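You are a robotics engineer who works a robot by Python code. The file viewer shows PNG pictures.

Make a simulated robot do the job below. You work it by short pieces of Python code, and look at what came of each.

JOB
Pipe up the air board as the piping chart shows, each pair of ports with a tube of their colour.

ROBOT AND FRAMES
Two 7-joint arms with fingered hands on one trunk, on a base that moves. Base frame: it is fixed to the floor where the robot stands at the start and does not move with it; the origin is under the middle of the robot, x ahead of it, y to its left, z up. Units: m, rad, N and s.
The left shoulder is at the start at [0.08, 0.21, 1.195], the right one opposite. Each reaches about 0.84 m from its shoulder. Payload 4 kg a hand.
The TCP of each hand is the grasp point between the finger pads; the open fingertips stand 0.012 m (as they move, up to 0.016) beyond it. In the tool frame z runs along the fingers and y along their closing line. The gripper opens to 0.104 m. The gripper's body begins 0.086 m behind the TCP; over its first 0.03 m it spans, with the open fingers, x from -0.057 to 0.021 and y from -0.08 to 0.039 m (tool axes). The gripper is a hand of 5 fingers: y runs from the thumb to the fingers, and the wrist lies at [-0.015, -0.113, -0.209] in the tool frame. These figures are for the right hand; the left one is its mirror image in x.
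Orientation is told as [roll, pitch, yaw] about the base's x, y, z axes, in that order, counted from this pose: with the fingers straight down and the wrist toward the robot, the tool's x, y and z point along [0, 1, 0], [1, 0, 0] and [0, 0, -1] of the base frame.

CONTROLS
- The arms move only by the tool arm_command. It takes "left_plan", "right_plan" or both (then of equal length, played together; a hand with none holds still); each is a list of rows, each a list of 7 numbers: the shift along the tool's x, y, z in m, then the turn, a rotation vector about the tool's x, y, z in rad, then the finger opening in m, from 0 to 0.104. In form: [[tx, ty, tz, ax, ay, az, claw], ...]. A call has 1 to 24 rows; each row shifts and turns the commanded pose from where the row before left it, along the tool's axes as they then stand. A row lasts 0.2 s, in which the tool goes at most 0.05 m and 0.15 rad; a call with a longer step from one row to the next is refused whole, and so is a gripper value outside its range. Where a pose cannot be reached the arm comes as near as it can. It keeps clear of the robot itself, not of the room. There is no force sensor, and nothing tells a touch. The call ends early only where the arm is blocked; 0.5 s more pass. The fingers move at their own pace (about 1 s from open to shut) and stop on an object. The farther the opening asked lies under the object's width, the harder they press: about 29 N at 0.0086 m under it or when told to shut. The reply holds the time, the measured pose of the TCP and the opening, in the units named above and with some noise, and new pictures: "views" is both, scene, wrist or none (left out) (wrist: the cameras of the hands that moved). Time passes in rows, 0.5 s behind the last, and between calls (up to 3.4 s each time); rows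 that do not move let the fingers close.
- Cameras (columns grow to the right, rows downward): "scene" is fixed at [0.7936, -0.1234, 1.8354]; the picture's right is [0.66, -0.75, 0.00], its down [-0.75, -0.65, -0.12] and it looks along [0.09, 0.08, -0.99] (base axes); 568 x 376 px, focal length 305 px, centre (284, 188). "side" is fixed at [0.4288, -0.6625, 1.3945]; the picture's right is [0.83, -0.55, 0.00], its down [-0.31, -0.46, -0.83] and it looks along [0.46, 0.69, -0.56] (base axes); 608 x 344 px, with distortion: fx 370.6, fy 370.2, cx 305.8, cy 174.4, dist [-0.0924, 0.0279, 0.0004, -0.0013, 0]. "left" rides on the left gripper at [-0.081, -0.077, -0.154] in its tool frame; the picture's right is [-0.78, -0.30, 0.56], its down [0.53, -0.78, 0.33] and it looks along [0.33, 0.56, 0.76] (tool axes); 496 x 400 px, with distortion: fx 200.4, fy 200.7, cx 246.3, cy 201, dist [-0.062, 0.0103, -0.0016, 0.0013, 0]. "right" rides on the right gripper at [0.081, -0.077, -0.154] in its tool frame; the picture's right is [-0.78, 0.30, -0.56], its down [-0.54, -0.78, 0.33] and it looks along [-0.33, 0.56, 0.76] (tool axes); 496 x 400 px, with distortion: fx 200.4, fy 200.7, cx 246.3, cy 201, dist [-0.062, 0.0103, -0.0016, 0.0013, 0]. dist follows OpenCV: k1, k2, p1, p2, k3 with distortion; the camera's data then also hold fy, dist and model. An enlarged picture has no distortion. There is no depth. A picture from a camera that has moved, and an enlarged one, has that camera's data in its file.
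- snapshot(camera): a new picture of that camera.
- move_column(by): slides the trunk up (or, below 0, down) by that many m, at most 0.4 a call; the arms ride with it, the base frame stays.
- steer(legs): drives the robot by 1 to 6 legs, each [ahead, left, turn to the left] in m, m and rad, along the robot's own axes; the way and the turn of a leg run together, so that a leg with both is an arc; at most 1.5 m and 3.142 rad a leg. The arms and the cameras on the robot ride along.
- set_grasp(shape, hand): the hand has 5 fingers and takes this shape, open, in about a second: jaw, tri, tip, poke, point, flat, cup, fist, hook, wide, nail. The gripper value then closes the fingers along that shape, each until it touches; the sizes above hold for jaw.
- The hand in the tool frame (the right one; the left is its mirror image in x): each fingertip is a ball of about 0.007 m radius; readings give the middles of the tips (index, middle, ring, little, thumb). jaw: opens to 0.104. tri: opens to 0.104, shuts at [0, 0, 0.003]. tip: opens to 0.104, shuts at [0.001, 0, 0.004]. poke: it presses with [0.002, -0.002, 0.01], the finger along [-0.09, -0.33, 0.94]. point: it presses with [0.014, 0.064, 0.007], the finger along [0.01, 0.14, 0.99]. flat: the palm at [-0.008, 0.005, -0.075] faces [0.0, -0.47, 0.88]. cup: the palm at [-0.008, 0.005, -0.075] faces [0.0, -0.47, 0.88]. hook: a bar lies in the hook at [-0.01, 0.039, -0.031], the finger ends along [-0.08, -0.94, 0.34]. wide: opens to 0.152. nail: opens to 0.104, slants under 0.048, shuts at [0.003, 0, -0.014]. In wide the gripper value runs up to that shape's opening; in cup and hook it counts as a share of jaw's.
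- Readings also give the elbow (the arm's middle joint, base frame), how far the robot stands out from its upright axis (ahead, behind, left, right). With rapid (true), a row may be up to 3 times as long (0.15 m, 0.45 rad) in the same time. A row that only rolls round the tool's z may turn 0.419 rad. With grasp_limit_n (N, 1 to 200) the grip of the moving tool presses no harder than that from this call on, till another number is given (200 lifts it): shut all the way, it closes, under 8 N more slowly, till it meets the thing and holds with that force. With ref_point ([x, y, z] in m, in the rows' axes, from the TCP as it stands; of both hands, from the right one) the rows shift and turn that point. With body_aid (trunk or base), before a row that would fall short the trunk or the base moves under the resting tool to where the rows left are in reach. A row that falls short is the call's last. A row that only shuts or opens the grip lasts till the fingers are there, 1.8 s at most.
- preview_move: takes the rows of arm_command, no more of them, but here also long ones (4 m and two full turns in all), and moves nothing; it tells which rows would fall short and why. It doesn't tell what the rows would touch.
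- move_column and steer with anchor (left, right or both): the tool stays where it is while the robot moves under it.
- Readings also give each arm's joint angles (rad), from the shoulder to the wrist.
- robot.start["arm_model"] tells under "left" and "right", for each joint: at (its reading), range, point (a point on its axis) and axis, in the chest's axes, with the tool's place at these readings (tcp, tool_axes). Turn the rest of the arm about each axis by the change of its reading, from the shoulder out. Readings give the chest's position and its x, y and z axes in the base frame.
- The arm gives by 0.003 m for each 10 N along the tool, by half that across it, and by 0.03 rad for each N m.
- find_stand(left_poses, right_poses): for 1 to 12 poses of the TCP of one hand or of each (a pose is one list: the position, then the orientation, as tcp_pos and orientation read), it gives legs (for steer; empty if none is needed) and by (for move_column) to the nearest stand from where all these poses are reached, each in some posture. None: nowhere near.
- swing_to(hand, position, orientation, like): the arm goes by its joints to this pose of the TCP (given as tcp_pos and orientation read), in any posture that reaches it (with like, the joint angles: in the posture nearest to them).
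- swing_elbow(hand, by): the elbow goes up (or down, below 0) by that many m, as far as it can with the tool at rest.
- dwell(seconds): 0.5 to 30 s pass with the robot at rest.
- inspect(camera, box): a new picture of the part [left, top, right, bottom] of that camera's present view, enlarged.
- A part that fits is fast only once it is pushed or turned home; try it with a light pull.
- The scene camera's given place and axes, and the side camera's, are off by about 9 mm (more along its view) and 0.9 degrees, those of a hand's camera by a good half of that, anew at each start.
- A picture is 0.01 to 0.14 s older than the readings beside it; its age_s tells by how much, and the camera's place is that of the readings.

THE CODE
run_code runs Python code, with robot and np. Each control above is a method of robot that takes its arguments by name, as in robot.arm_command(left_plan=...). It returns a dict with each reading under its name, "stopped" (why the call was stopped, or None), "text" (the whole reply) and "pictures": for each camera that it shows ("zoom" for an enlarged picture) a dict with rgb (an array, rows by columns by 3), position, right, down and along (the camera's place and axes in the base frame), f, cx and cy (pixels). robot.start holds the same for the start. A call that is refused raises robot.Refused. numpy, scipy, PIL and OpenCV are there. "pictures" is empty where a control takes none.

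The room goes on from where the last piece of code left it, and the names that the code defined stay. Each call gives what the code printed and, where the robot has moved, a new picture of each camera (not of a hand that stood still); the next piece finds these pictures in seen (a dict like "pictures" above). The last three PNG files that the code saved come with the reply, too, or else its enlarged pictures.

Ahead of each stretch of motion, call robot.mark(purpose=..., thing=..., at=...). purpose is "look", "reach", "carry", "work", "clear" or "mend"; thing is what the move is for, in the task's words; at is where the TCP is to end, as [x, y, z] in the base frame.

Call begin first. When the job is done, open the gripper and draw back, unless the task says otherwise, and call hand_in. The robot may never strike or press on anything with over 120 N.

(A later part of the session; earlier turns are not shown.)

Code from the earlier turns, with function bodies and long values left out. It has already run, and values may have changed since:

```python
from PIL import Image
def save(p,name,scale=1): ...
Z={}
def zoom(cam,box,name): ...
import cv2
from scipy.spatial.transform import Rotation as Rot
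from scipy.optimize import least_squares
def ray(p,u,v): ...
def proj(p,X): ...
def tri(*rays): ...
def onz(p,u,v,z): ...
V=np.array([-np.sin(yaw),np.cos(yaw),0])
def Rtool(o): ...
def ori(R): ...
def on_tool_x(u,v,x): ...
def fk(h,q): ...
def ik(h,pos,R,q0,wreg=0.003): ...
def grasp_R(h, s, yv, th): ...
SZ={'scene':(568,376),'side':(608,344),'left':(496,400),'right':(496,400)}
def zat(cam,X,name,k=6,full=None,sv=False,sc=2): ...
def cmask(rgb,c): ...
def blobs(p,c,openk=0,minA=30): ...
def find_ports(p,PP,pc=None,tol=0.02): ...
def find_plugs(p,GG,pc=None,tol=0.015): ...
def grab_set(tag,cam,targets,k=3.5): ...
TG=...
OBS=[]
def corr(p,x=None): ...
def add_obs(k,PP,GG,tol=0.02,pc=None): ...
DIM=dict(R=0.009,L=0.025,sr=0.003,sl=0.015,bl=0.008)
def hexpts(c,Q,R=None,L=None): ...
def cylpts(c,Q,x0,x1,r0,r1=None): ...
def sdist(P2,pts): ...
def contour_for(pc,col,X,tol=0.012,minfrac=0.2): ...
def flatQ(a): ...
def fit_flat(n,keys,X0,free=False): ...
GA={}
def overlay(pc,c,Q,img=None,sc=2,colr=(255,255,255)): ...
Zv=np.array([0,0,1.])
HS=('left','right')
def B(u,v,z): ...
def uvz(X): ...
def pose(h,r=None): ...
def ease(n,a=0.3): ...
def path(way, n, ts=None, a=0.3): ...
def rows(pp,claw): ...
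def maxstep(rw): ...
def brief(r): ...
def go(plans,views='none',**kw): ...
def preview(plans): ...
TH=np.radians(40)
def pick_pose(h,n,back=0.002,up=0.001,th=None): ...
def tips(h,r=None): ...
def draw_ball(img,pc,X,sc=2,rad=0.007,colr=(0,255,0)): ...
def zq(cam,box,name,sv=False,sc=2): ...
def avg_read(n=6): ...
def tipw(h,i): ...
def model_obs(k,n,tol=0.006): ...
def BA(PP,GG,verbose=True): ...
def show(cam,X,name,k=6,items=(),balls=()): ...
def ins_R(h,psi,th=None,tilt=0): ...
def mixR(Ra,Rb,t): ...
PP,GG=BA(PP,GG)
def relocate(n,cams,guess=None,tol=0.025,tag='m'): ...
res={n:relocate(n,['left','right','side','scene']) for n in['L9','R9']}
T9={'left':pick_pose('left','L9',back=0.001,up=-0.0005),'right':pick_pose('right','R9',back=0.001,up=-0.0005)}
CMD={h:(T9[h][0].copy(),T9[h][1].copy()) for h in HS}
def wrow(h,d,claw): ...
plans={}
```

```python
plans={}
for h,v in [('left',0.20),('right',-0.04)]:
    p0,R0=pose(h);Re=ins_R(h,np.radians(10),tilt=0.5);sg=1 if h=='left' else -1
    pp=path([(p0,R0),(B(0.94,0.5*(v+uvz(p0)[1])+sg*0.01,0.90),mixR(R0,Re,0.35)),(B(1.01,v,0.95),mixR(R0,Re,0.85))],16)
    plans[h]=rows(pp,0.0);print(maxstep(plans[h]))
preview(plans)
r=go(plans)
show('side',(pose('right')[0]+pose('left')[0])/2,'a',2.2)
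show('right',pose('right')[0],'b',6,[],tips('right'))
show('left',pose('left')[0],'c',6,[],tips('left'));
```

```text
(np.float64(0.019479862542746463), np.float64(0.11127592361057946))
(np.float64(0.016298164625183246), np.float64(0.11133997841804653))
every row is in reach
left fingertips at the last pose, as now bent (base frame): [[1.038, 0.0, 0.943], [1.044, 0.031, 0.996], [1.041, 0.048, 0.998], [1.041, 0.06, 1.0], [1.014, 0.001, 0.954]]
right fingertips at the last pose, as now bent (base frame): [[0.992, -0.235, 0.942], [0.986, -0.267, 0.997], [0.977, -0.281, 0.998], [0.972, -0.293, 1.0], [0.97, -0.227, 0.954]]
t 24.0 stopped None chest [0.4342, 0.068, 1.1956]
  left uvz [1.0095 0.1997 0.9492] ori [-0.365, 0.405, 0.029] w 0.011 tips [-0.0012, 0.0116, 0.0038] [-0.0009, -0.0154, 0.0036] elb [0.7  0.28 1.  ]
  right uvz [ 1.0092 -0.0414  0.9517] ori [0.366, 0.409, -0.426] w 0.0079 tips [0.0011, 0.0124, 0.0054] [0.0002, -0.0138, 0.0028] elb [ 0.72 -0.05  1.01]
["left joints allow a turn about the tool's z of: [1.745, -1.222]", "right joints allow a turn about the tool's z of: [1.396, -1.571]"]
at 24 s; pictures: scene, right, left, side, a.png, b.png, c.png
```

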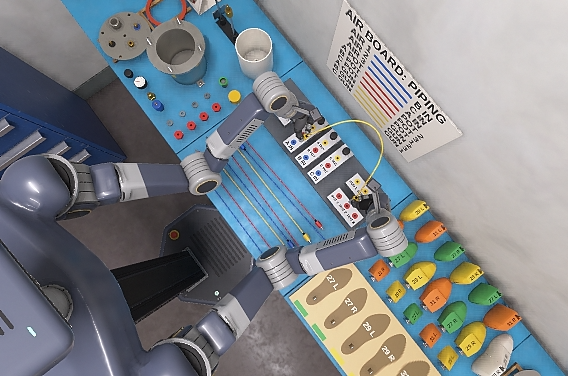

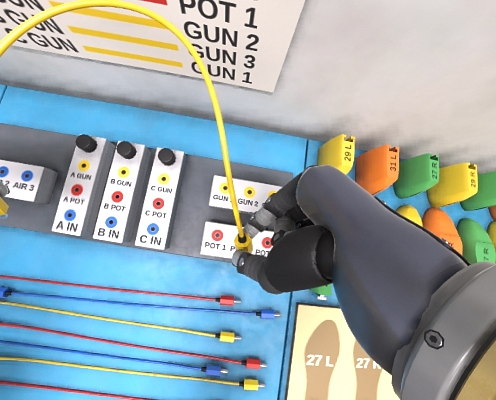

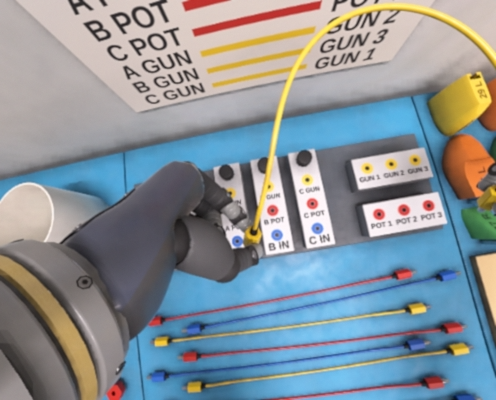

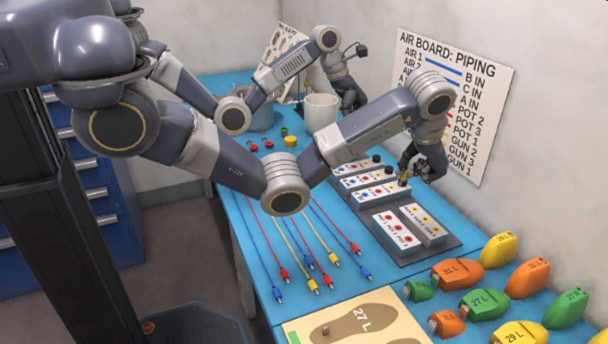

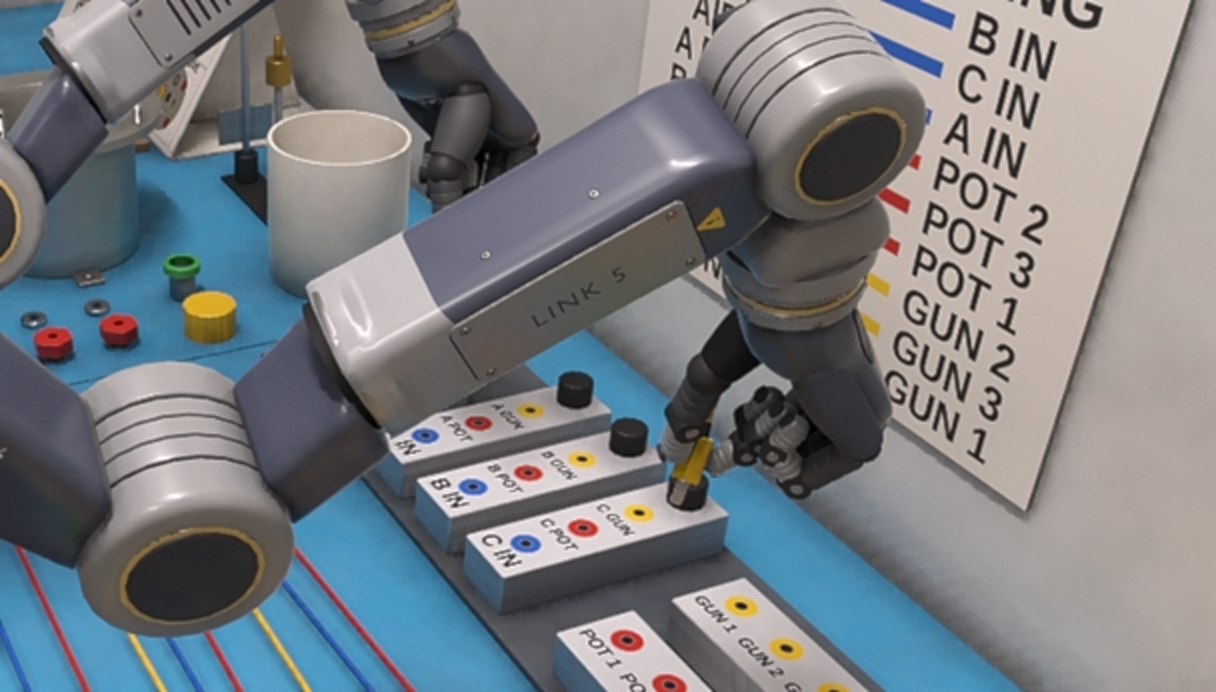

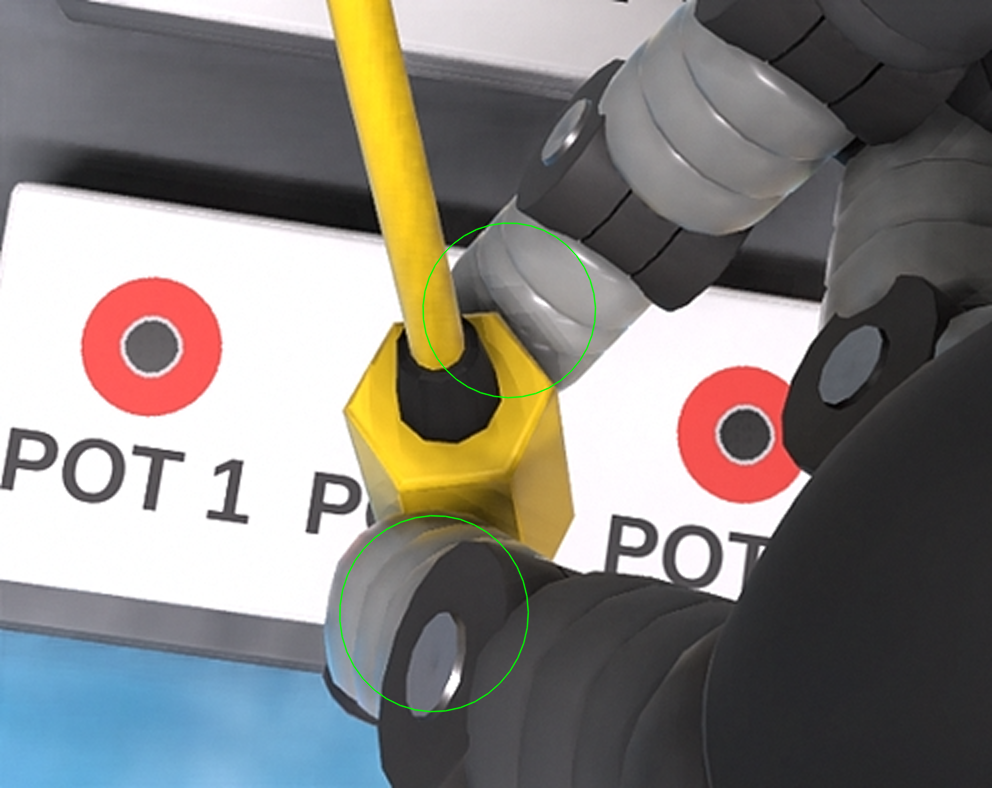

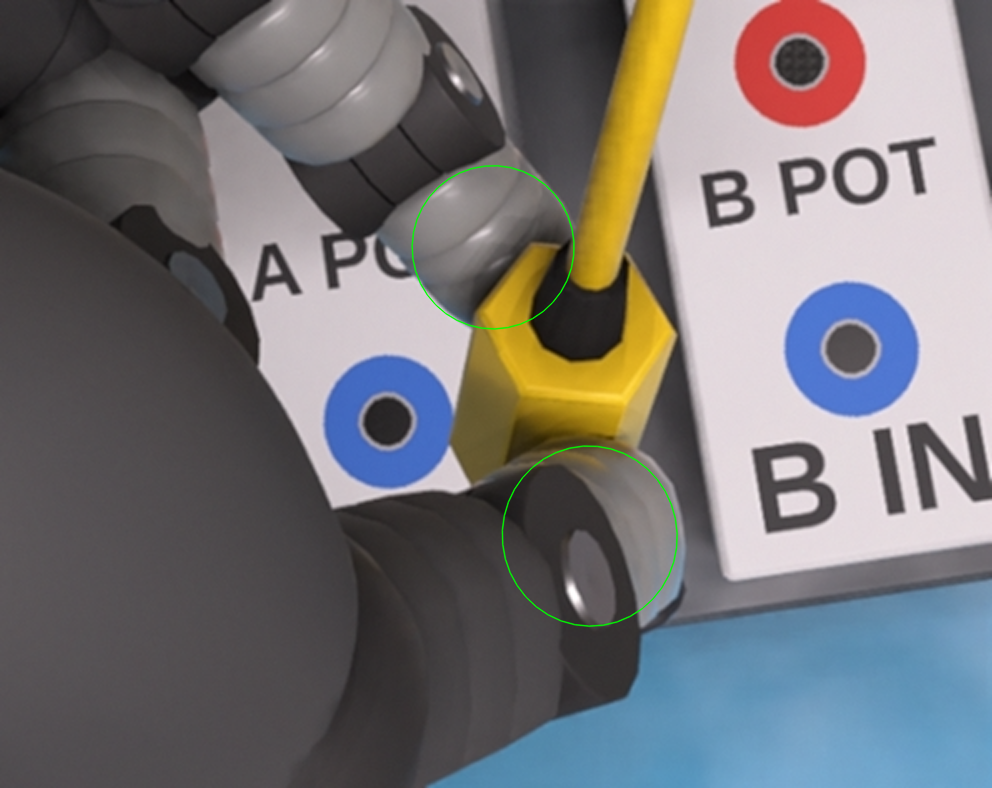

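```python
from scipy.ndimage import map_coordinates,gaussian_filter
from scipy.optimize import minimize
MOUNT={}
for h,sg in[('right',1),('left',-1)]:
    M=np.array([[-0.7757,sg*0.2967,-sg*0.5571],[-sg*0.5357,-0.7762,0.3324],[-sg*0.3338,0.5562,0.7610]]).T
    if h=='left': M=np.array([[-0.7757,-0.2967,0.5571],[0.5357,-0.7762,0.3324],[0.3338,0.5562,0.7610]]).T
    a,_,b=np.linalg.svd(M);MOUNT[h]=(np.array([sg*0.0805,-0.0767,-0.1539]),a@b)
def tool_from_cam(p,h,dx=np.zeros(6)):
    # tool pose that belongs to the picture's (uncorrected) camera pose
    q=corr(p,np.zeros(6));Rc=np.stack([q['right'],q['down'],q['along']],1)
    R=Rc@MOUNT[h][1].T;return q['position']-R@MOUNT[h][0],R
def moved(pc,x,about):
    R=Rot.from_rotvec(x[3:]).as_matrix();q=dict(pc)
    q['position']=about+R@(pc['position']-about)+x[:3]
    for k in('right','down','along'): q[k]=R@pc[k]
    return q
def plug_edges(c,Q,cam,stem=True):
    L=DIM['L'];Rr=DIM['R'];e=Q.T@(cam-c);a=np.arange(7)*np.pi/3
    Vb=np.stack([np.full(7,-L/2+0.0002),Rr*np.cos(a),Rr*np.sin(a)],1);Vf=Vb*[-1,1,1]
    fn=np.stack([0*a,np.cos(a+np.pi/6),np.sin(a+np.pi/6)],1)[:6];fv=fn@e>Rr*0.866
    bv=e[0]<-L/2;frv=e[0]>L/2;S=[];t=np.linspace(0.12,0.88,7)[:,None];t2=np.linspace(0.06,0.94,12)[:,None]
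    for i in range(6):
        if fv[i] or bv: S.append((Vb[i]+t*(Vb[i+1]-Vb[i]),Vb[i+1]-Vb[i],0))
        if fv[i] or frv: S.append((Vf[i]+t*(Vf[i+1]-Vf[i]),Vf[i+1]-Vf[i],0))
        if fv[i] or fv[i-1]: S.append((Vb[i]+t2*(Vf[i]-Vb[i]),Vf[i]-Vb[i],0))
    ph=np.arctan2(e[2],e[1])
    if bv:
        an=ph+np.linspace(-1.5,1.5,14);S.append((np.stack([np.full(14,-L/2),0.0037*np.cos(an),0.0037*np.sin(an)],1),np.stack([0*an,-np.sin(an),np.cos(an)],1),1))
    if stem:
        for s in(-1,1):
            an=ph+s*np.pi/2;xs=np.linspace(L/2+0.002,L/2+0.011,8)
            S.append((np.stack([xs,np.full(8,0.0029*np.cos(an)),np.full(8,0.0029*np.sin(an))],1),np.array([1.,0,0]),2))
    P=np.concatenate([s[0] for s in S]);T=np.concatenate([np.broadcast_to(s[1],s[0].shape) for s in S]);K=np.concatenate([np.full(len(s[0]),s[2]) for s in S])
    # hide what the body hides of the stem and what the boot hides of the body
    d=e-P
    if bv:
        k=(L/2+P[:,0])/(-d[:,0]);hid=np.zeros(len(P),bool)
        for xx in(0.002,0.005,0.008,0.012,0.016):
            k=(L/2+xx+P[:,0])/(-d[:,0]);hid|=(K==0)&(np.linalg.norm((P+k[:,None]*d)[:,1:],axis=1)<0.0035)
        k=(P[:,0]-L/2)/(-d[:,0]);hid|=(K==2)&(np.linalg.norm((P+k[:,None]*d)[:,1:],axis=1)<Rr)
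        P,T,K=P[~hid],T[~hid],K[~hid]
    return P@Q.T+c,(T/np.linalg.norm(T,axis=1)[:,None])@Q.T,K
def prep(pc,col,X,balls=()):
    s=pc['f']/((X-pc['position'])@pc['along']);I=np.sqrt(np.asarray(pc['rgb'],float)+8)*16;o={'pc':pc,'s':s}
    w=cv2.dilate(cmask(pc['rgb'],col),np.ones((int(0.0012*s)|1,)*2,np.uint8)).astype(float);o['w']=gaussian_filter(w,1)
    for lv,sg in enumerate([max(1.5,0.0006*s),max(0.9,0.00018*s)]):
        gx=gaussian_filter(I,(sg,sg,0),order=(0,1,0))*sg;gy=gaussian_filter(I,(sg,sg,0),order=(1,0,0))*sg
        o[lv]=[(gx*gx).sum(2),(gx*gy).sum(2),(gy*gy).sum(2)]
    return o
def escore(o,c,Q,lv,off=(0,0),stem=True):
    pc=o['pc'];P,T,K=plug_edges(c,Q,pc['position'],stem)
    a=proj(pc,P);b=proj(pc,P+1e-4*T)-a;b/=np.linalg.norm(b,axis=1)[:,None]+1e-12;a=a+np.asarray(off)*o['s']-0.5
    xx,xy,yy,w=[map_coordinates(m,[a[:,1],a[:,0]],order=1) for m in o[lv]+[o['w']]]
    gn=xx*b[:,1]**2-2*xy*b[:,0]*b[:,1]+yy*b[:,0]**2;gt=xx+yy-gn
    g=np.sqrt(np.maximum(gn-2*gt,0));w=np.where(K==2,1,w)
    return np.sum(w*g/(g+10))
def held_nom(h,back=0.001):
    s=np.array([(-1 if h=='right' else 1)*np.sin(TH),0,np.cos(TH)]);y=np.array([0,1.,0])
    return np.array([0,-0.001,0.0037])+back*s,np.stack([s,y,np.cross(s,y)],1)
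def apply_x(c0,Q0,x): return c0+Q0@x[:3],Q0@Rot.from_rotvec([0,x[4],x[5]]).as_matrix()@Rot.from_rotvec([x[3],0,0]).as_matrix()
def fit_held(h,col,views,p,R,x0=None,nstart=24,back=0.001):
    # views[0] is the hand's own camera; the others may be off by a millimetre
    c0,Q0=held_nom(h,back);O=[prep(v,col,p+R@c0) for v in views];n=len(O)
    sd=np.r_[0.001,0.001,0.002,10,0.1,0.07,[0.0008]*(2*n-2)];sc=np.r_[[0.001]*3,0.15,0.05,0.05,[0.001]*(2*n-2)]
    def cost(y,lv):
        x=y*sc;c,Q=apply_x(c0,Q0,x);c=p+R@c;Q=R@Q
        return -sum(escore(o,c,Q,lv,x[4+2*i:6+2*i] if i else(0,0),stem=i>0) for i,o in enumerate(O))+0.7*np.sum((x/sd)**2)
    rg=np.random.default_rng(0);base=np.zeros(len(sc))
    if x0 is not None: base[:6]=x0/sc[:6]
    C=[]
    for i in range(700):
        y=base+rg.normal(size=len(sc))*np.r_[0.6,1.0,1.5,0,1.2,0.8,[0.3]*(2*n-2)]*(1 if x0 is None else 0.5)
        y[3]=rg.uniform(-3.5,3.5) if x0 is None else base[3]+rg.normal()*0.7;C.append((cost(y,0),y))
    C.sort(key=lambda t:t[0])
    def nm(y,lv,st,it): return minimize(cost,y,args=(lv,),method='Nelder-Mead',options=dict(initial_simplex=np.vstack([y,y+st*np.eye(len(y))]),maxfev=it,xatol=0.02,fatol=0.02,adaptive=True))
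    S=sorted([nm(y,0,0.7,250) for _,y in C[:6]],key=lambda s:s.fun)
    S=sorted([nm(nm(s.x,1,0.4,350).x,1,0.25,350) for s in S[:3]],key=lambda s:s.fun)
    x=S[0].x*sc;c,Q=apply_x(c0,Q0,x);tip=c+Q[:,0]*(DIM['L']/2+DIM['sl'])
    alt=[np.round((lambda cq:Q0.T@(cq[0]+cq[1][:,0]*0.026-tip))(apply_x(c0,Q0,s.x*sc))*1e3,1).tolist() for s in S[1:]]
    print(h,'shift mm',(x[:3]*1e3).round(1),'roll,pitch,yaw deg',np.degrees(x[3:6]).round(1),'offs',(x[6:]*1e3).round(1),'score',[round(-s.fun,1) for s in S],'alt tips',alt)
    return c,Q,x
def draw_fit(pc,c,Q,off=(0,0),sc=2,marks=()):
    img=cv2.resize(np.asarray(pc['rgb']).astype(np.uint8),None,fx=sc,fy=sc,interpolation=cv2.INTER_CUBIC)
    s=pc['f']/((c-pc['position'])@pc['along']);o=np.asarray(off)*s
    P,T,K=plug_edges(c,Q,pc['position'])
    for a in (proj(pc,P)+o)*sc-0.5: cv2.circle(img,tuple(np.round(a*16).astype(int).tolist()),22,(255,0,255),-1,cv2.LINE_AA,4)
    a=(proj(pc,c+Q[:,0]*0.026)+o)*sc-0.5;cv2.drawMarker(img,tuple(np.round(a).astype(int).tolist()),(0,255,0),cv2.MARKER_CROSS,12,1)
    for X in marks: cv2.drawMarker(img,tuple(np.round(proj(pc,X)*sc-0.5).astype(int).tolist()),(0,255,255),cv2.MARKER_TILTED_CROSS,10,1)
    return img
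import time
HELD={}
for h,nm_ in[('left','a.png'),('right','b.png')]:
    t0=time.time();p0=zat(h,pose(h)[0],'own_'+h);p,R=tool_from_cam(p0,h);pc=corr(p0)
    print(h,'reading - cam',(pose(h)[0]-p)*1e3,Rot.from_matrix(pose(h)[1]@R.T).as_rotvec())
    c,Q,x=fit_held(h,'y',[pc],p,R);HELD[h]=(c,Q,x[:6]);print(time.time()-t0)
    Image.fromarray(draw_fit(pc,p+R@c,R@Q)).save(nm_)
pc=corr(zat('side',pose('right')[0],'tmp'));Image.fromarray(draw_fit(pc,p+R@c,R@Q)).save('c.png')
```

```text
left reading - cam [-0.367   0.637  -1.0385] [-0.0002 -0.0016  0.0014]
left shift mm [ 0.7 -0.4  2.7] roll,pitch,yaw deg [-9.3 -0.1  1.7] offs [] score [np.float64(53.8), np.float64(53.8), np.float64(53.8)] alt tips [[-0.2, -0.0, -0.0], [-0.2, -0.1, -0.1]]
12.394828796386719
right reading - cam [-0.6184 -0.6873 -0.0218] [ 0.001   0.0011 -0.0001]
right shift mm [ 1.2 -0.  -0.8] roll,pitch,yaw deg [ 9.1 -0.4  0.8] offs [] score [np.float64(55.4), np.float64(55.4), np.float64(55.4)] alt tips [[0.0, -0.0, 0.0], [0.0, 0.0, -0.0]]
10.257471084594727
at 24 s; pictures: a.png, b.png, c.png
```

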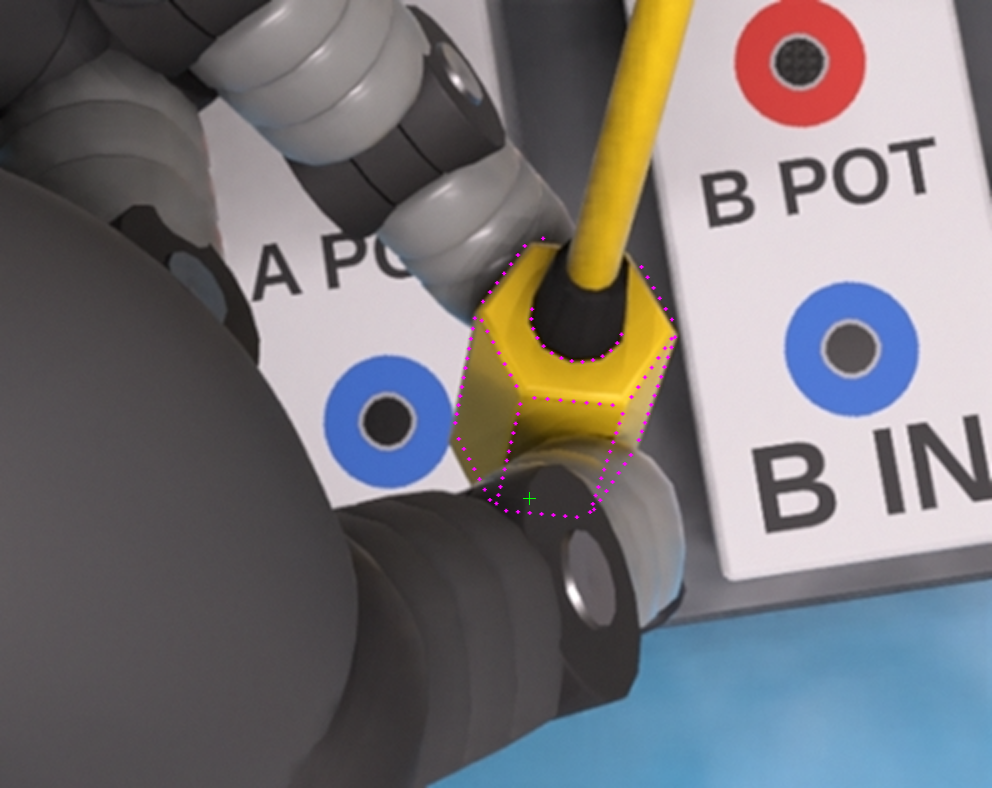

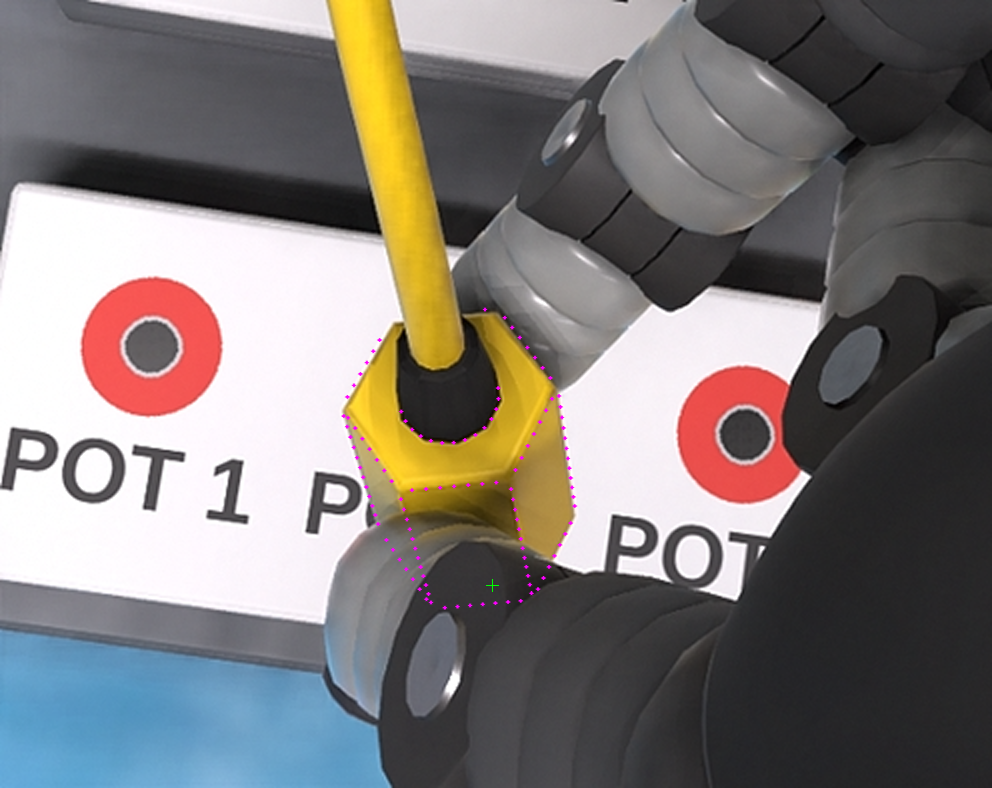

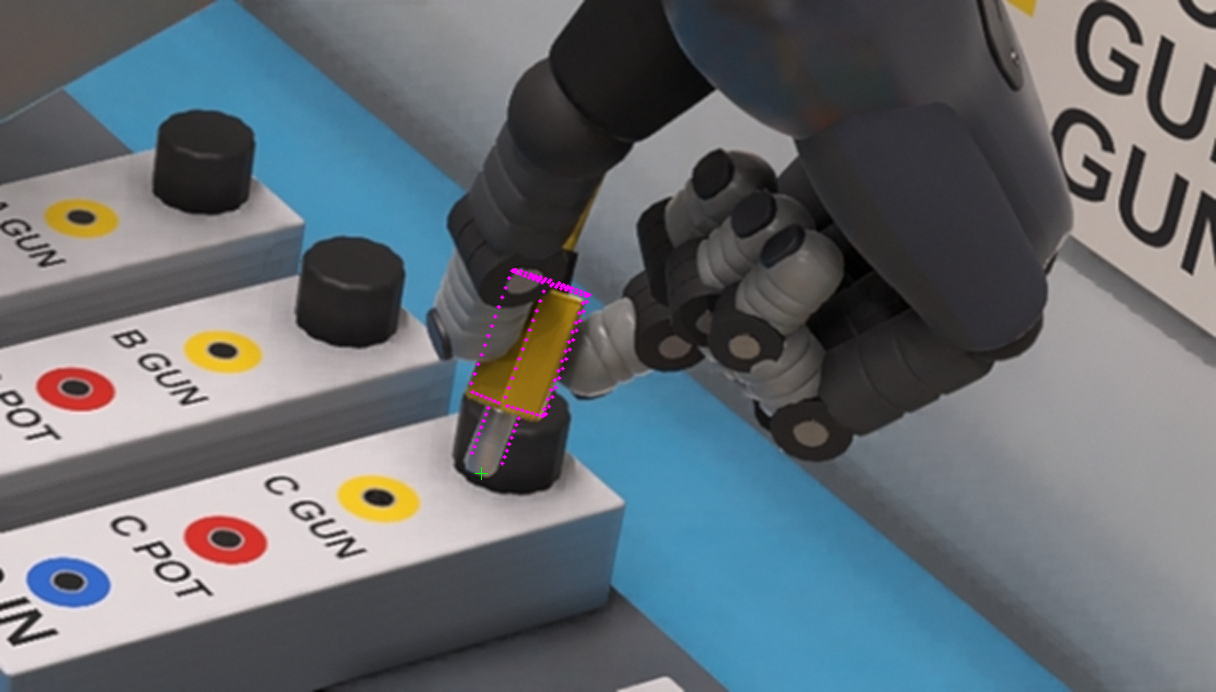

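```python
GONE={'L9','R9'}
def add_cal(tag):
    new=grab_set(tag,'right',TG)+grab_set(tag,'left',TG)
    for k in new:
        o={n:v+0.5 for n,v in find_ports(Z[k],PP,corr(Z[k]),0.006).items()}
        for n in GG:
            if n in GONE: continue
            uv=model_obs(k,n)
            if uv is not None: o[n]=uv
        if o: OBS.append((k,o))
add_cal('c4')
keep={n:GG[n] for n in GONE}
PP,G2=BA(PP,{n:X for n,X in GG.items() if n not in GONE});GG.update(G2)
for n in ['AIR1','CGUN','GUN1','L8','R8']: print(n,uvz({**PP,**GG}[n]))
def align(a,b):
    v=np.cross(a,b);s=np.linalg.norm(v);return Rot.from_rotvec(v/max(s,1e-12)*np.arctan2(s,a@b)).as_matrix()
def ins_pose(h,port,psi,hgt):
    c,Q=HELD[h][:2];R=ins_R(h,psi);R=align(R@Q[:,0],-Zv)@R
    return PP[port]+hgt*Zv-R@(c+Q[:,0]*0.026),R
PORT={'left':'CGUN','right':'GUN1'};PSI={'left':np.radians(22),'right':np.radians(15)}
plans={}
for h in HS:
    p,R=ins_pose(h,PORT[h],PSI[h],0.007)
    pp=path([pose(h),(p+0.035*Zv,R),(p,R)],12,ts=[0,0.72,1]);plans[h]=rows(pp,0.0);print(maxstep(plans[h]),uvz(p))
preview(plans);
```

```text
scene [ 0.001   0.0027  0.0131 -0.0002  0.0001 -0.0013] sd [0.0021 0.0023 0.0011 0.0022 0.002  0.0009]
side [0.0032 0.0065 0.0004 0.0045 0.007  0.006 ] sd [0.0012 0.0009 0.0011 0.0007 0.0011 0.001 ]
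left [-0.0021  0.0003 -0.0044 -0.0066  0.0084 -0.0044] sd [0.0004 0.0006 0.0006 0.0008 0.0008 0.0009]
right [-0.0009 -0.0032  0.0055 -0.0015 -0.0021 -0.0002] sd [0.0005 0.0006 0.0006 0.001  0.0009 0.0009]
sd pts [0.0007 0.0005 0.0006 0.0005] 0.00046104794221898097 0.00046788496002354315
c2_right_tipFIX [[-0.4 -0.8]]
c2_right_tipFIX [[-0.3  0.9]]
c2_left_tipFIX [[ 0.3 -1.1]]
c2_left_tipFIX [[ 0.1 -0.7]]
c2_side_tipFIX [[-0.1  0. ]]
c2_side_tipFIX [[-1.1  0.5]]
c2_scene_tipRFIX [[-0.7  0.8]]
c2_scene_tipLFIX [[-0.2  0.3]]
c0_left [ 0.0002 -0.0003 -0.      0.0002  0.0003  0.0008]
c0_right [-0.0004 -0.0003 -0.0009  0.0008 -0.0019  0.0003]
c1_left [-0.0007  0.0005  0.0001 -0.0001 -0.0002  0.0008]
c1_right [ 0.0005 -0.0002  0.0001  0.0003  0.0001 -0.0003]
c2_left [-0.     -0.0006  0.0003  0.0002 -0.     -0.0009]
c2_right [-0.0002 -0.0003 -0.     -0.0001 -0.0001  0.0002]
c3_left [ 0.0003  0.0006 -0.0008 -0.0021  0.0003 -0.0006]
c3_right [ 0.0005  0.0005  0.0007 -0.0004  0.0007  0.0004]
c4_left [-0.0001  0.0002  0.      0.0003 -0.0002 -0.0002]
c4_right [-0.0001  0.0004  0.0001 -0.0005  0.0003 -0.0007]
AIR1 [1.0533 0.404  0.8003]
CGUN [1.0862 0.0963 0.8003]
GUN1 [ 1.0882 -0.0078  0.8003]
L8 [0.8756 0.4142 0.7676]
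R8 [ 0.8986 -0.0414  0.7676]
(np.float64(0.026157665106306544), np.float64(0.10678560365338752)) [1.0858 0.1015 0.8378]
(np.float64(0.019659504661241535), np.float64(0.1021776770228762)) [ 1.0884 -0.0112  0.8383]
every row is in reach
left fingertips at the last pose, as now bent (base frame): [[1.097, -0.11, 0.837], [1.074, -0.068, 0.876], [1.068, -0.052, 0.871], [1.065, -0.04, 0.869], [1.07, -0.115, 0.839]]
right fingertips at the last pose, as now bent (base frame): [[1.079, -0.221, 0.834], [1.045, -0.256, 0.873], [1.036, -0.27, 0.868], [1.03, -0.281, 0.866], [1.054, -0.211, 0.835]]
at 24 s; pictures: scene, side, 227_zoom.png, 228_zoom.png, 229_zoom.png
```

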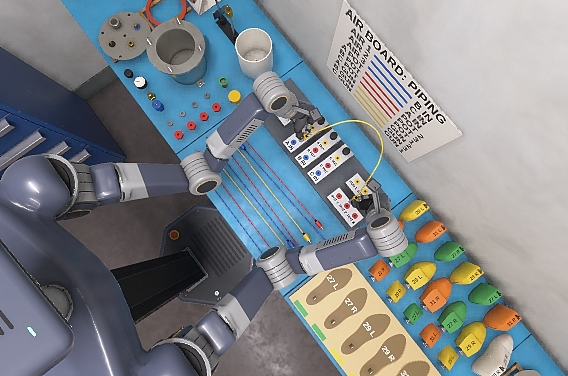

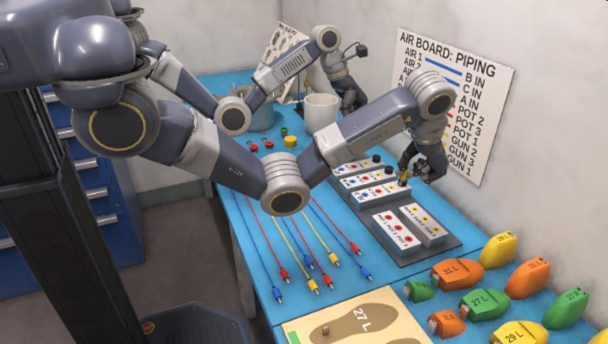

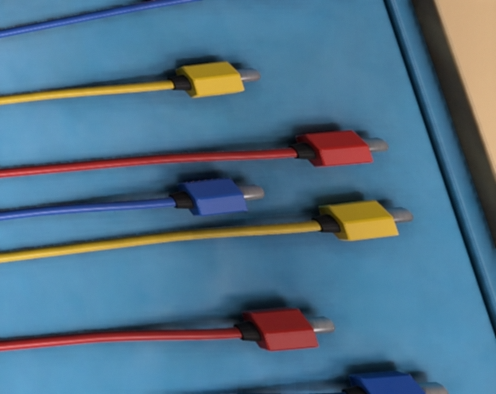

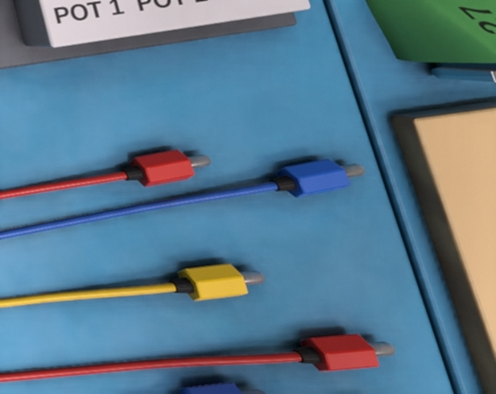

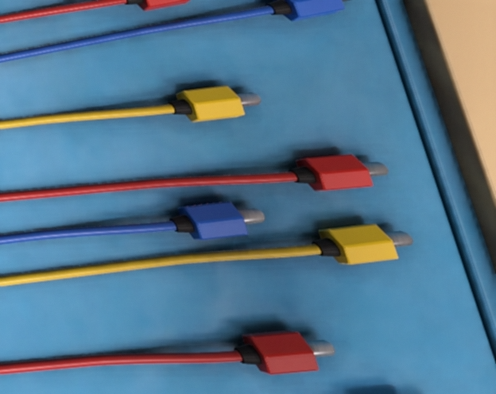

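```python
USED=set()
def pnp(h,k=3.5):
    full=robot.snapshot(camera=h)['pictures'][h];full['cam']=h;W,H=SZ[h];D=[];todo=[n for n in PP if n not in USED];seen_=set()
    fc=corr(full)
    for n in list(todo):
        if n in seen_ or (PP[n]-fc['position'])@fc['along']<0.04: continue
        u,v=proj(fc,PP[n])
        if not(8<u<W-8 and 8<v<H-8): continue
        pc=corr(zat(h,PP[n],'tmp',k=k,full=full));f=find_ports(pc,{m:PP[m] for m in todo},pc,0.005)
        f={m:v+0.5 for m,v in f.items() if m not in seen_};seen_|=set(f)
        if f: D.append((pc,f))
    about=tool_from_cam(full,h)[0]
    def res(x):
        o=[x/np.r_[[0.0008]*3,[0.0015]*3]]
        for pc,f in D:
            q=moved(pc,x,about);X=np.array([PP[m] for m in f]);dep=(X-q['position'])@q['along']
            o.append(((np.atleast_2d(proj(q,X))-np.array(list(f.values())))*dep[:,None]/q['f']).ravel()/0.0002)
        return np.concatenate(o)
    s=least_squares(res,np.zeros(6),loss='soft_l1',x_scale=0.001)
    print(h,'pnp',len(seen_),'ports; shift',(uvz(s.x[:3])*1e3).round(1),'rot',(s.x[3:]*1e3).round(1),'rms mm',round(float(np.sqrt(np.mean(s.fun[6:]**2))*0.2),2) if D else None)
    return s.x,about,full
def inview(cam,X):
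    full=robot.snapshot(camera=cam)['pictures'][cam];W,H=SZ[cam]
    if (X-full['position'])@full['along']<0.04: return None
    u,v=proj(full,X);return full if (10<u<W-10 and 10<v<H-10) else None
def tile(imgs,name,h=560):
    ims=[cv2.resize(i,(int(i.shape[1]*h/i.shape[0]),h),interpolation=cv2.INTER_AREA if i.shape[0]>h else cv2.INTER_CUBIC) for i in imgs]
    Image.fromarray(np.concatenate(ims,1)).save(name)
def crop_at(img,pc,X,half,sc=2):
    s=pc['f']/((X-pc['position'])@pc['along'])*sc;u,v=proj(pc,X)*sc;a=int(half*s)
    im=cv2.copyMakeBorder(img,2*a,2*a,2*a,2*a,cv2.BORDER_CONSTANT);u=int(np.clip(u,-a,img.shape[1]+a))+2*a;v=int(np.clip(v,-a,img.shape[0]+a))+2*a
    return im[v-a:v+a,u-a:u+a]
NOW={}
def measure(hands,col,use_other=True,fresh=False):
    PN={h:pnp(h) for h in HS}
    for h in hands:
        o='left' if h=='right' else 'right';x,about,full=PN[h]
        p,R=tool_from_cam(full,h);Rx=Rot.from_rotvec(x[3:]).as_matrix();p=about+Rx@(p-about)+x[:3];R=Rx@R
        X=p+R@held_nom(h)[0]
        views=[moved(corr(zat(h,X,'own_'+h,full=full)),x,about)];extra=[]
        f=inview(o,X)
        if f is not None: extra.append(moved(corr(zat(o,X-0.008*Zv,'oth_'+h,full=f)),*PN[o][:2]))
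        if use_other: views+=extra
        extra.append(corr(zat('side',X-0.008*Zv,'side_'+h)))
        c,Q,xx=fit_held(h,col,views,p,R,x0=None if fresh or h not in HELD else HELD[h][2]);HELD[h]=(c,Q,xx[:6])
        cw,Qw=p+R@c,R@Q;tip=cw+Qw[:,0]*0.026;NOW[h]=dict(p=p,R=R,tip=tip,s=Qw[:,0])
        print('  ==',h,PORT[h],'tip-port mm (u,v,z)',(uvz(tip-PP[PORT[h]])*1e3).round(1),'lean deg',np.degrees(uvz(Qw[:,0])[:2]).round(1))
        tile([crop_at(draw_fit(v,cw,Qw,marks=[PP[PORT[h]]],sc=3),v,cw-0.006*Zv,0.03,3) for v in views[:1]+extra],'m_'+h+'.png',480)
robot.mark(purpose='carry',thing='yellow tube',at=ins_pose('right','GUN1',PSI['right'],-0.014)[0].tolist())
r=go(plans)
measure(HS,'y')
```

```text
t 27.3 stopped None chest [0.4338, 0.0679, 1.1956]
  left uvz [1.0844 0.1002 0.8402] ori [-0.701, 0.032, 0.192] w 0.0098 tips [-0.0016, 0.0119, 0.0054] [-0.0003, -0.0141, 0.003] elb [0.64 0.26 0.95]
  right uvz [ 1.0886 -0.0114  0.8369] ori [0.702, 0.019, -0.452] w 0.0079 tips [0.0011, 0.0124, 0.0054] [-0.0004, -0.0133, 0.0022] elb [ 0.66 -0.03  0.95]
["left joints allow a turn about the tool's z of: [1.571, -1.222]", "right joints allow a turn about the tool's z of: [1.571, -1.047]"]
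left pnp 7 ports; shift [ 0.5 -0.3  0.7] rot [-0.1  0.   1. ] rms mm 0.13
right pnp 7 ports; shift [ 0.8 -0.3  0.5] rot [ 0.1 -0.  -0.6] rms mm 0.03
left shift mm [ 1.3 -0.3  2. ] roll,pitch,yaw deg [-10.2   0.9  -3.2] offs [-0.6  0.1] score [np.float64(114.7), np.float64(114.1), np.float64(113.6)] alt tips [[-0.0, -0.0, -0.1], [-0.0, 0.3, -0.0]]
  == left CGUN tip-port mm (u,v,z) [-2.8 -0.1  8.6] lean deg [-5.  -1.2]
right shift mm [ 1.9  0.3 -1.1] roll,pitch,yaw deg [ 9.7 -0.5 -0.3] offs [0.4 0. ] score [np.float64(111.8), np.float64(111.7), np.float64(111.6)] alt tips [[-0.1, -0.1, 0.1], [-0.3, -0.1, 0.1]]
  == right GUN1 tip-port mm (u,v,z) [0.3 0.8 6.1] lean deg [-1.4  0.3]
at 27 s; pictures: scene, right, left, side, m_left.png, m_right.png
```

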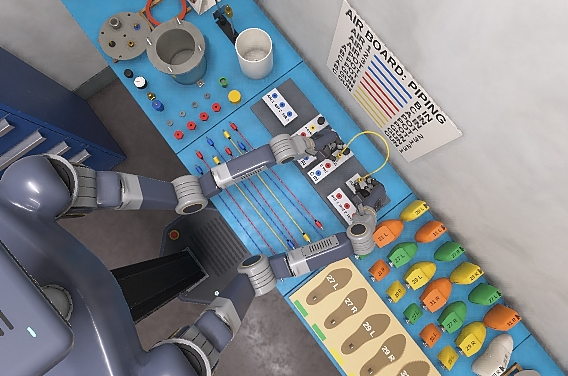

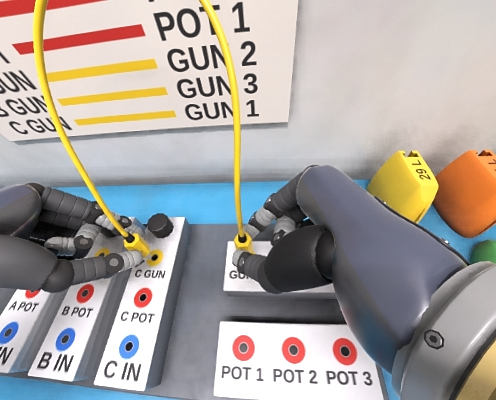

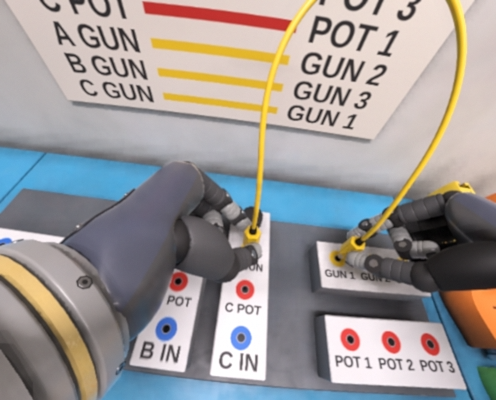

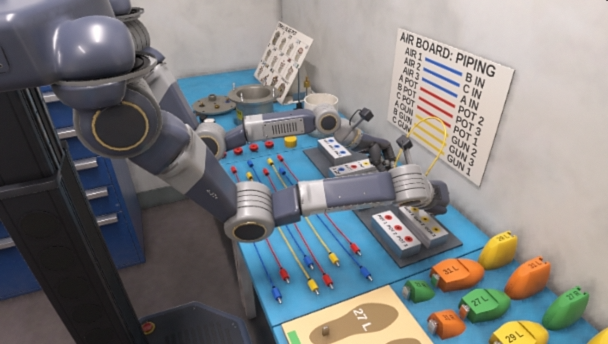

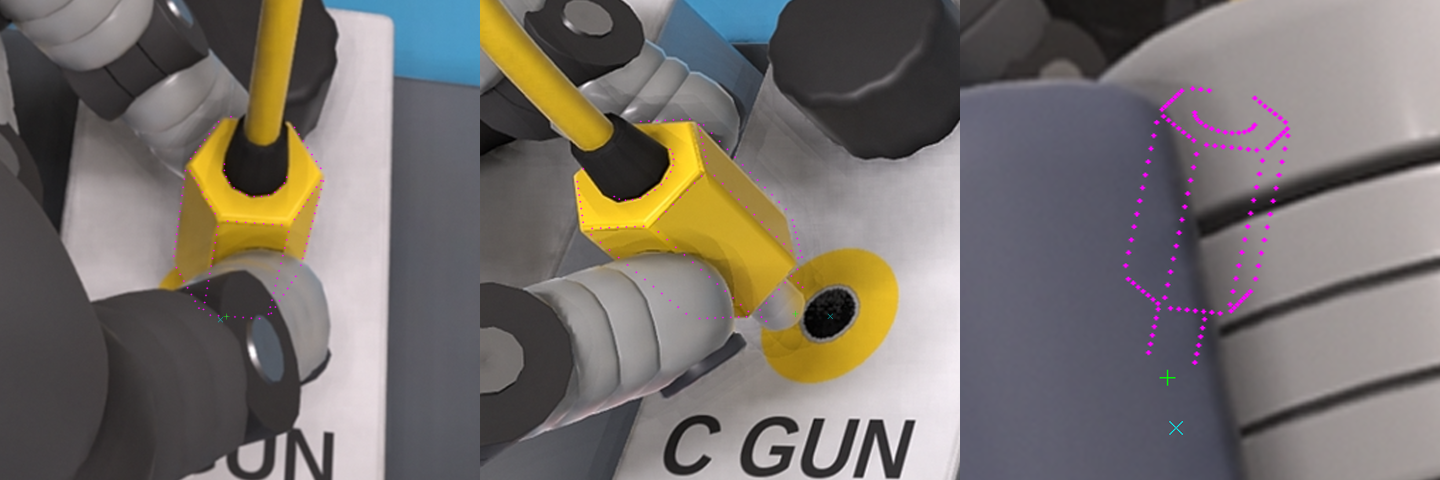

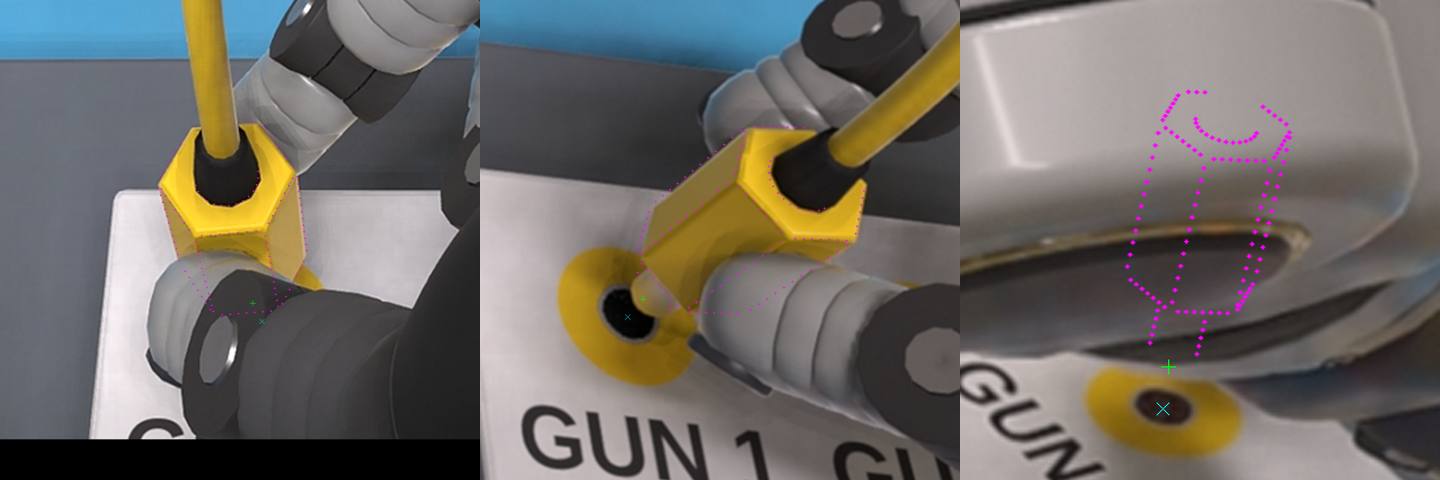

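```python
def draw_fit(pc,c,Q,off=(0,0),sc=2,marks=()):
    img=cv2.resize(np.asarray(pc['rgb']).astype(np.uint8),None,fx=sc,fy=sc,interpolation=cv2.INTER_CUBIC)
    s=pc['f']/((c-pc['position'])@pc['along']);o=np.asarray(off)*s;rad=max(1.3,s*sc*0.00017)
    P,T,K=plug_edges(c,Q,pc['position'])
    for a in (proj(pc,P)+o)*sc-0.5: cv2.circle(img,tuple(np.round(a*16).astype(int).tolist()),int(rad*16),(255,0,255),-1,cv2.LINE_AA,4)
    ring=cylpts(c,Q,0.026,0.026,0.002)[:20]
    cv2.polylines(img,[np.round(((proj(pc,ring)+o)*sc-0.5)*16).astype(np.int32)],True,(0,255,0),max(1,int(rad)),cv2.LINE_AA,4)
    for X in marks: cv2.drawMarker(img,tuple(np.round(proj(pc,X)*sc-0.5).astype(int).tolist()),(0,255,255),cv2.MARKER_TILTED_CROSS,int(8*rad),max(1,int(rad)))
    return img
ims=[]
for h in HS:
    o='left' if h=='right' else 'right';x,about,full=pnp(o);v=moved(corr(Z['oth_'+h]),x,about);c,Q,_=HELD[h];N=NOW[h]
    cw,Qw=N['p']+N['R']@c,N['R']@Q
    ims.append(crop_at(draw_fit(v,cw,Qw,marks=[PP[PORT[h]]],sc=3),v,cw-0.008*Zv,0.022,3))
tile(ims,'a.png',720)
```

```text
right pnp 7 ports; shift [ 0.8 -0.3  0.5] rot [ 0.1 -0.  -0.6] rms mm 0.03
left pnp 7 ports; shift [ 0.5 -0.3  0.7] rot [-0.1  0.   1. ] rms mm 0.13
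at 27 s; pictures: a.png
```

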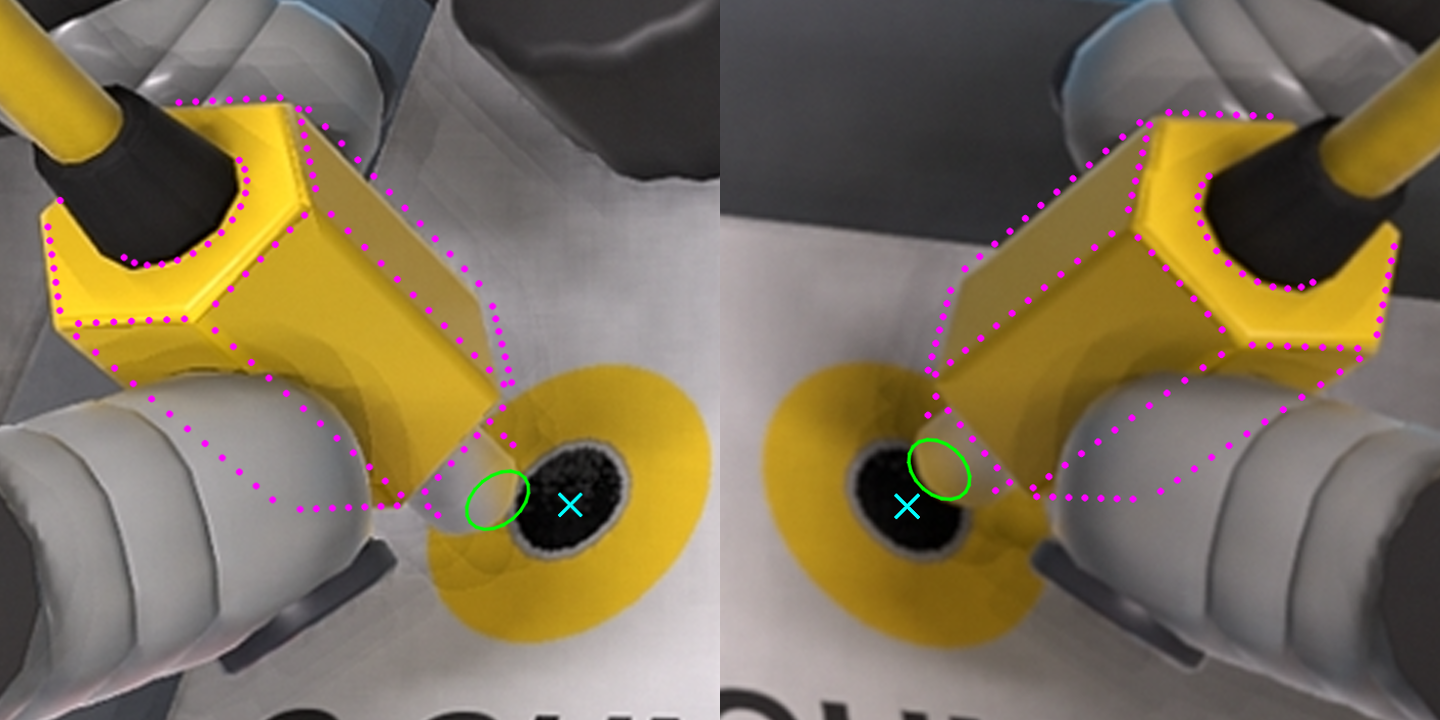

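```python
def tip_target(h,depth,dxy=(0,0)):
    N=NOW[h];A=align(N['s'],-Zv);R=A@N['R'];off=N['R'].T@(N['tip']-N['p'])
    return PP[PORT[h]]+B(dxy[0],dxy[1],-depth)-R@off,R
def ins_rows(h,depths,claw=0.0):
    N=NOW[h];pp=[(N['p'],N['R'])]+[tip_target(h,d) for d in depths]
    return rows(pp,claw)
plans={h:ins_rows(h,[-0.004,-0.002,0.001,0.004,0.007]) for h in HS}
print([maxstep(p) for p in plans.values()])
robot.mark(purpose='work',thing='yellow tube, C GUN and GUN 1',at=tip_target('right',0.014)[0].tolist())
r=go(plans)
measure(HS,'y')
```

```text
[(np.float64(0.004437455888102173), np.float64(0.09010927887303723)), (np.float64(0.003000000000000003), np.float64(0.025188182963083647))]
t 28.8 stopped None chest [0.4333, 0.068, 1.193]
  left uvz [1.0855 0.0997 0.8256] ori [-0.715, -0.055, 0.194] w 0.0097 tips [-0.0016, 0.0119, 0.0054] [-0.0003, -0.0141, 0.003] elb [0.63 0.27 0.94]
  right uvz [ 1.0881 -0.0119  0.8261] ori [0.711, -0.013, -0.453] w 0.0079 tips [0.0011, 0.0124, 0.0054] [-0.0004, -0.0133, 0.0022] elb [ 0.65 -0.03  0.94]
["left joints allow a turn about the tool's z of: [0.524, -1.396]", "right joints allow a turn about the tool's z of: [1.571, -1.047]"]
left pnp 6 ports; shift [-0.9 -0.8  0.8] rot [-0.4  0.3 -1. ] rms mm 0.02
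right pnp 6 ports; shift [-0.1 -0.2 -1.2] rot [-0.3 -0.1  0.4] rms mm 0.02
left shift mm [ 0.8 -0.2  2. ] roll,pitch,yaw deg [-10.8   0.7  -1.8] offs [-0.6  0. ] score [np.float64(117.3), np.float64(117.2), np.float64(117.2)] alt tips [[-0.1, -0.0, -0.0], [-0.2, -0.0, -0.1]]
  == left CGUN tip-port mm (u,v,z) [ 1.1  0.1 -4.4] lean deg [1.3 0.3]
right shift mm [ 1.5  0.4 -1. ] roll,pitch,yaw deg [11.6 -0.4 -0.3] offs [ 0.4 -0. ] score [np.float64(115.5), np.float64(115.4), np.float64(114.3)] alt tips [[-0.4, -0.1, 0.0], [0.1, 0.2, -0.1]]
  == right GUN1 tip-port mm (u,v,z) [ 0.7  0.  -5. ] lean deg [0.4 0.2]
at 29 s; pictures: scene, right, left, side, m_left.png, m_right.png
```

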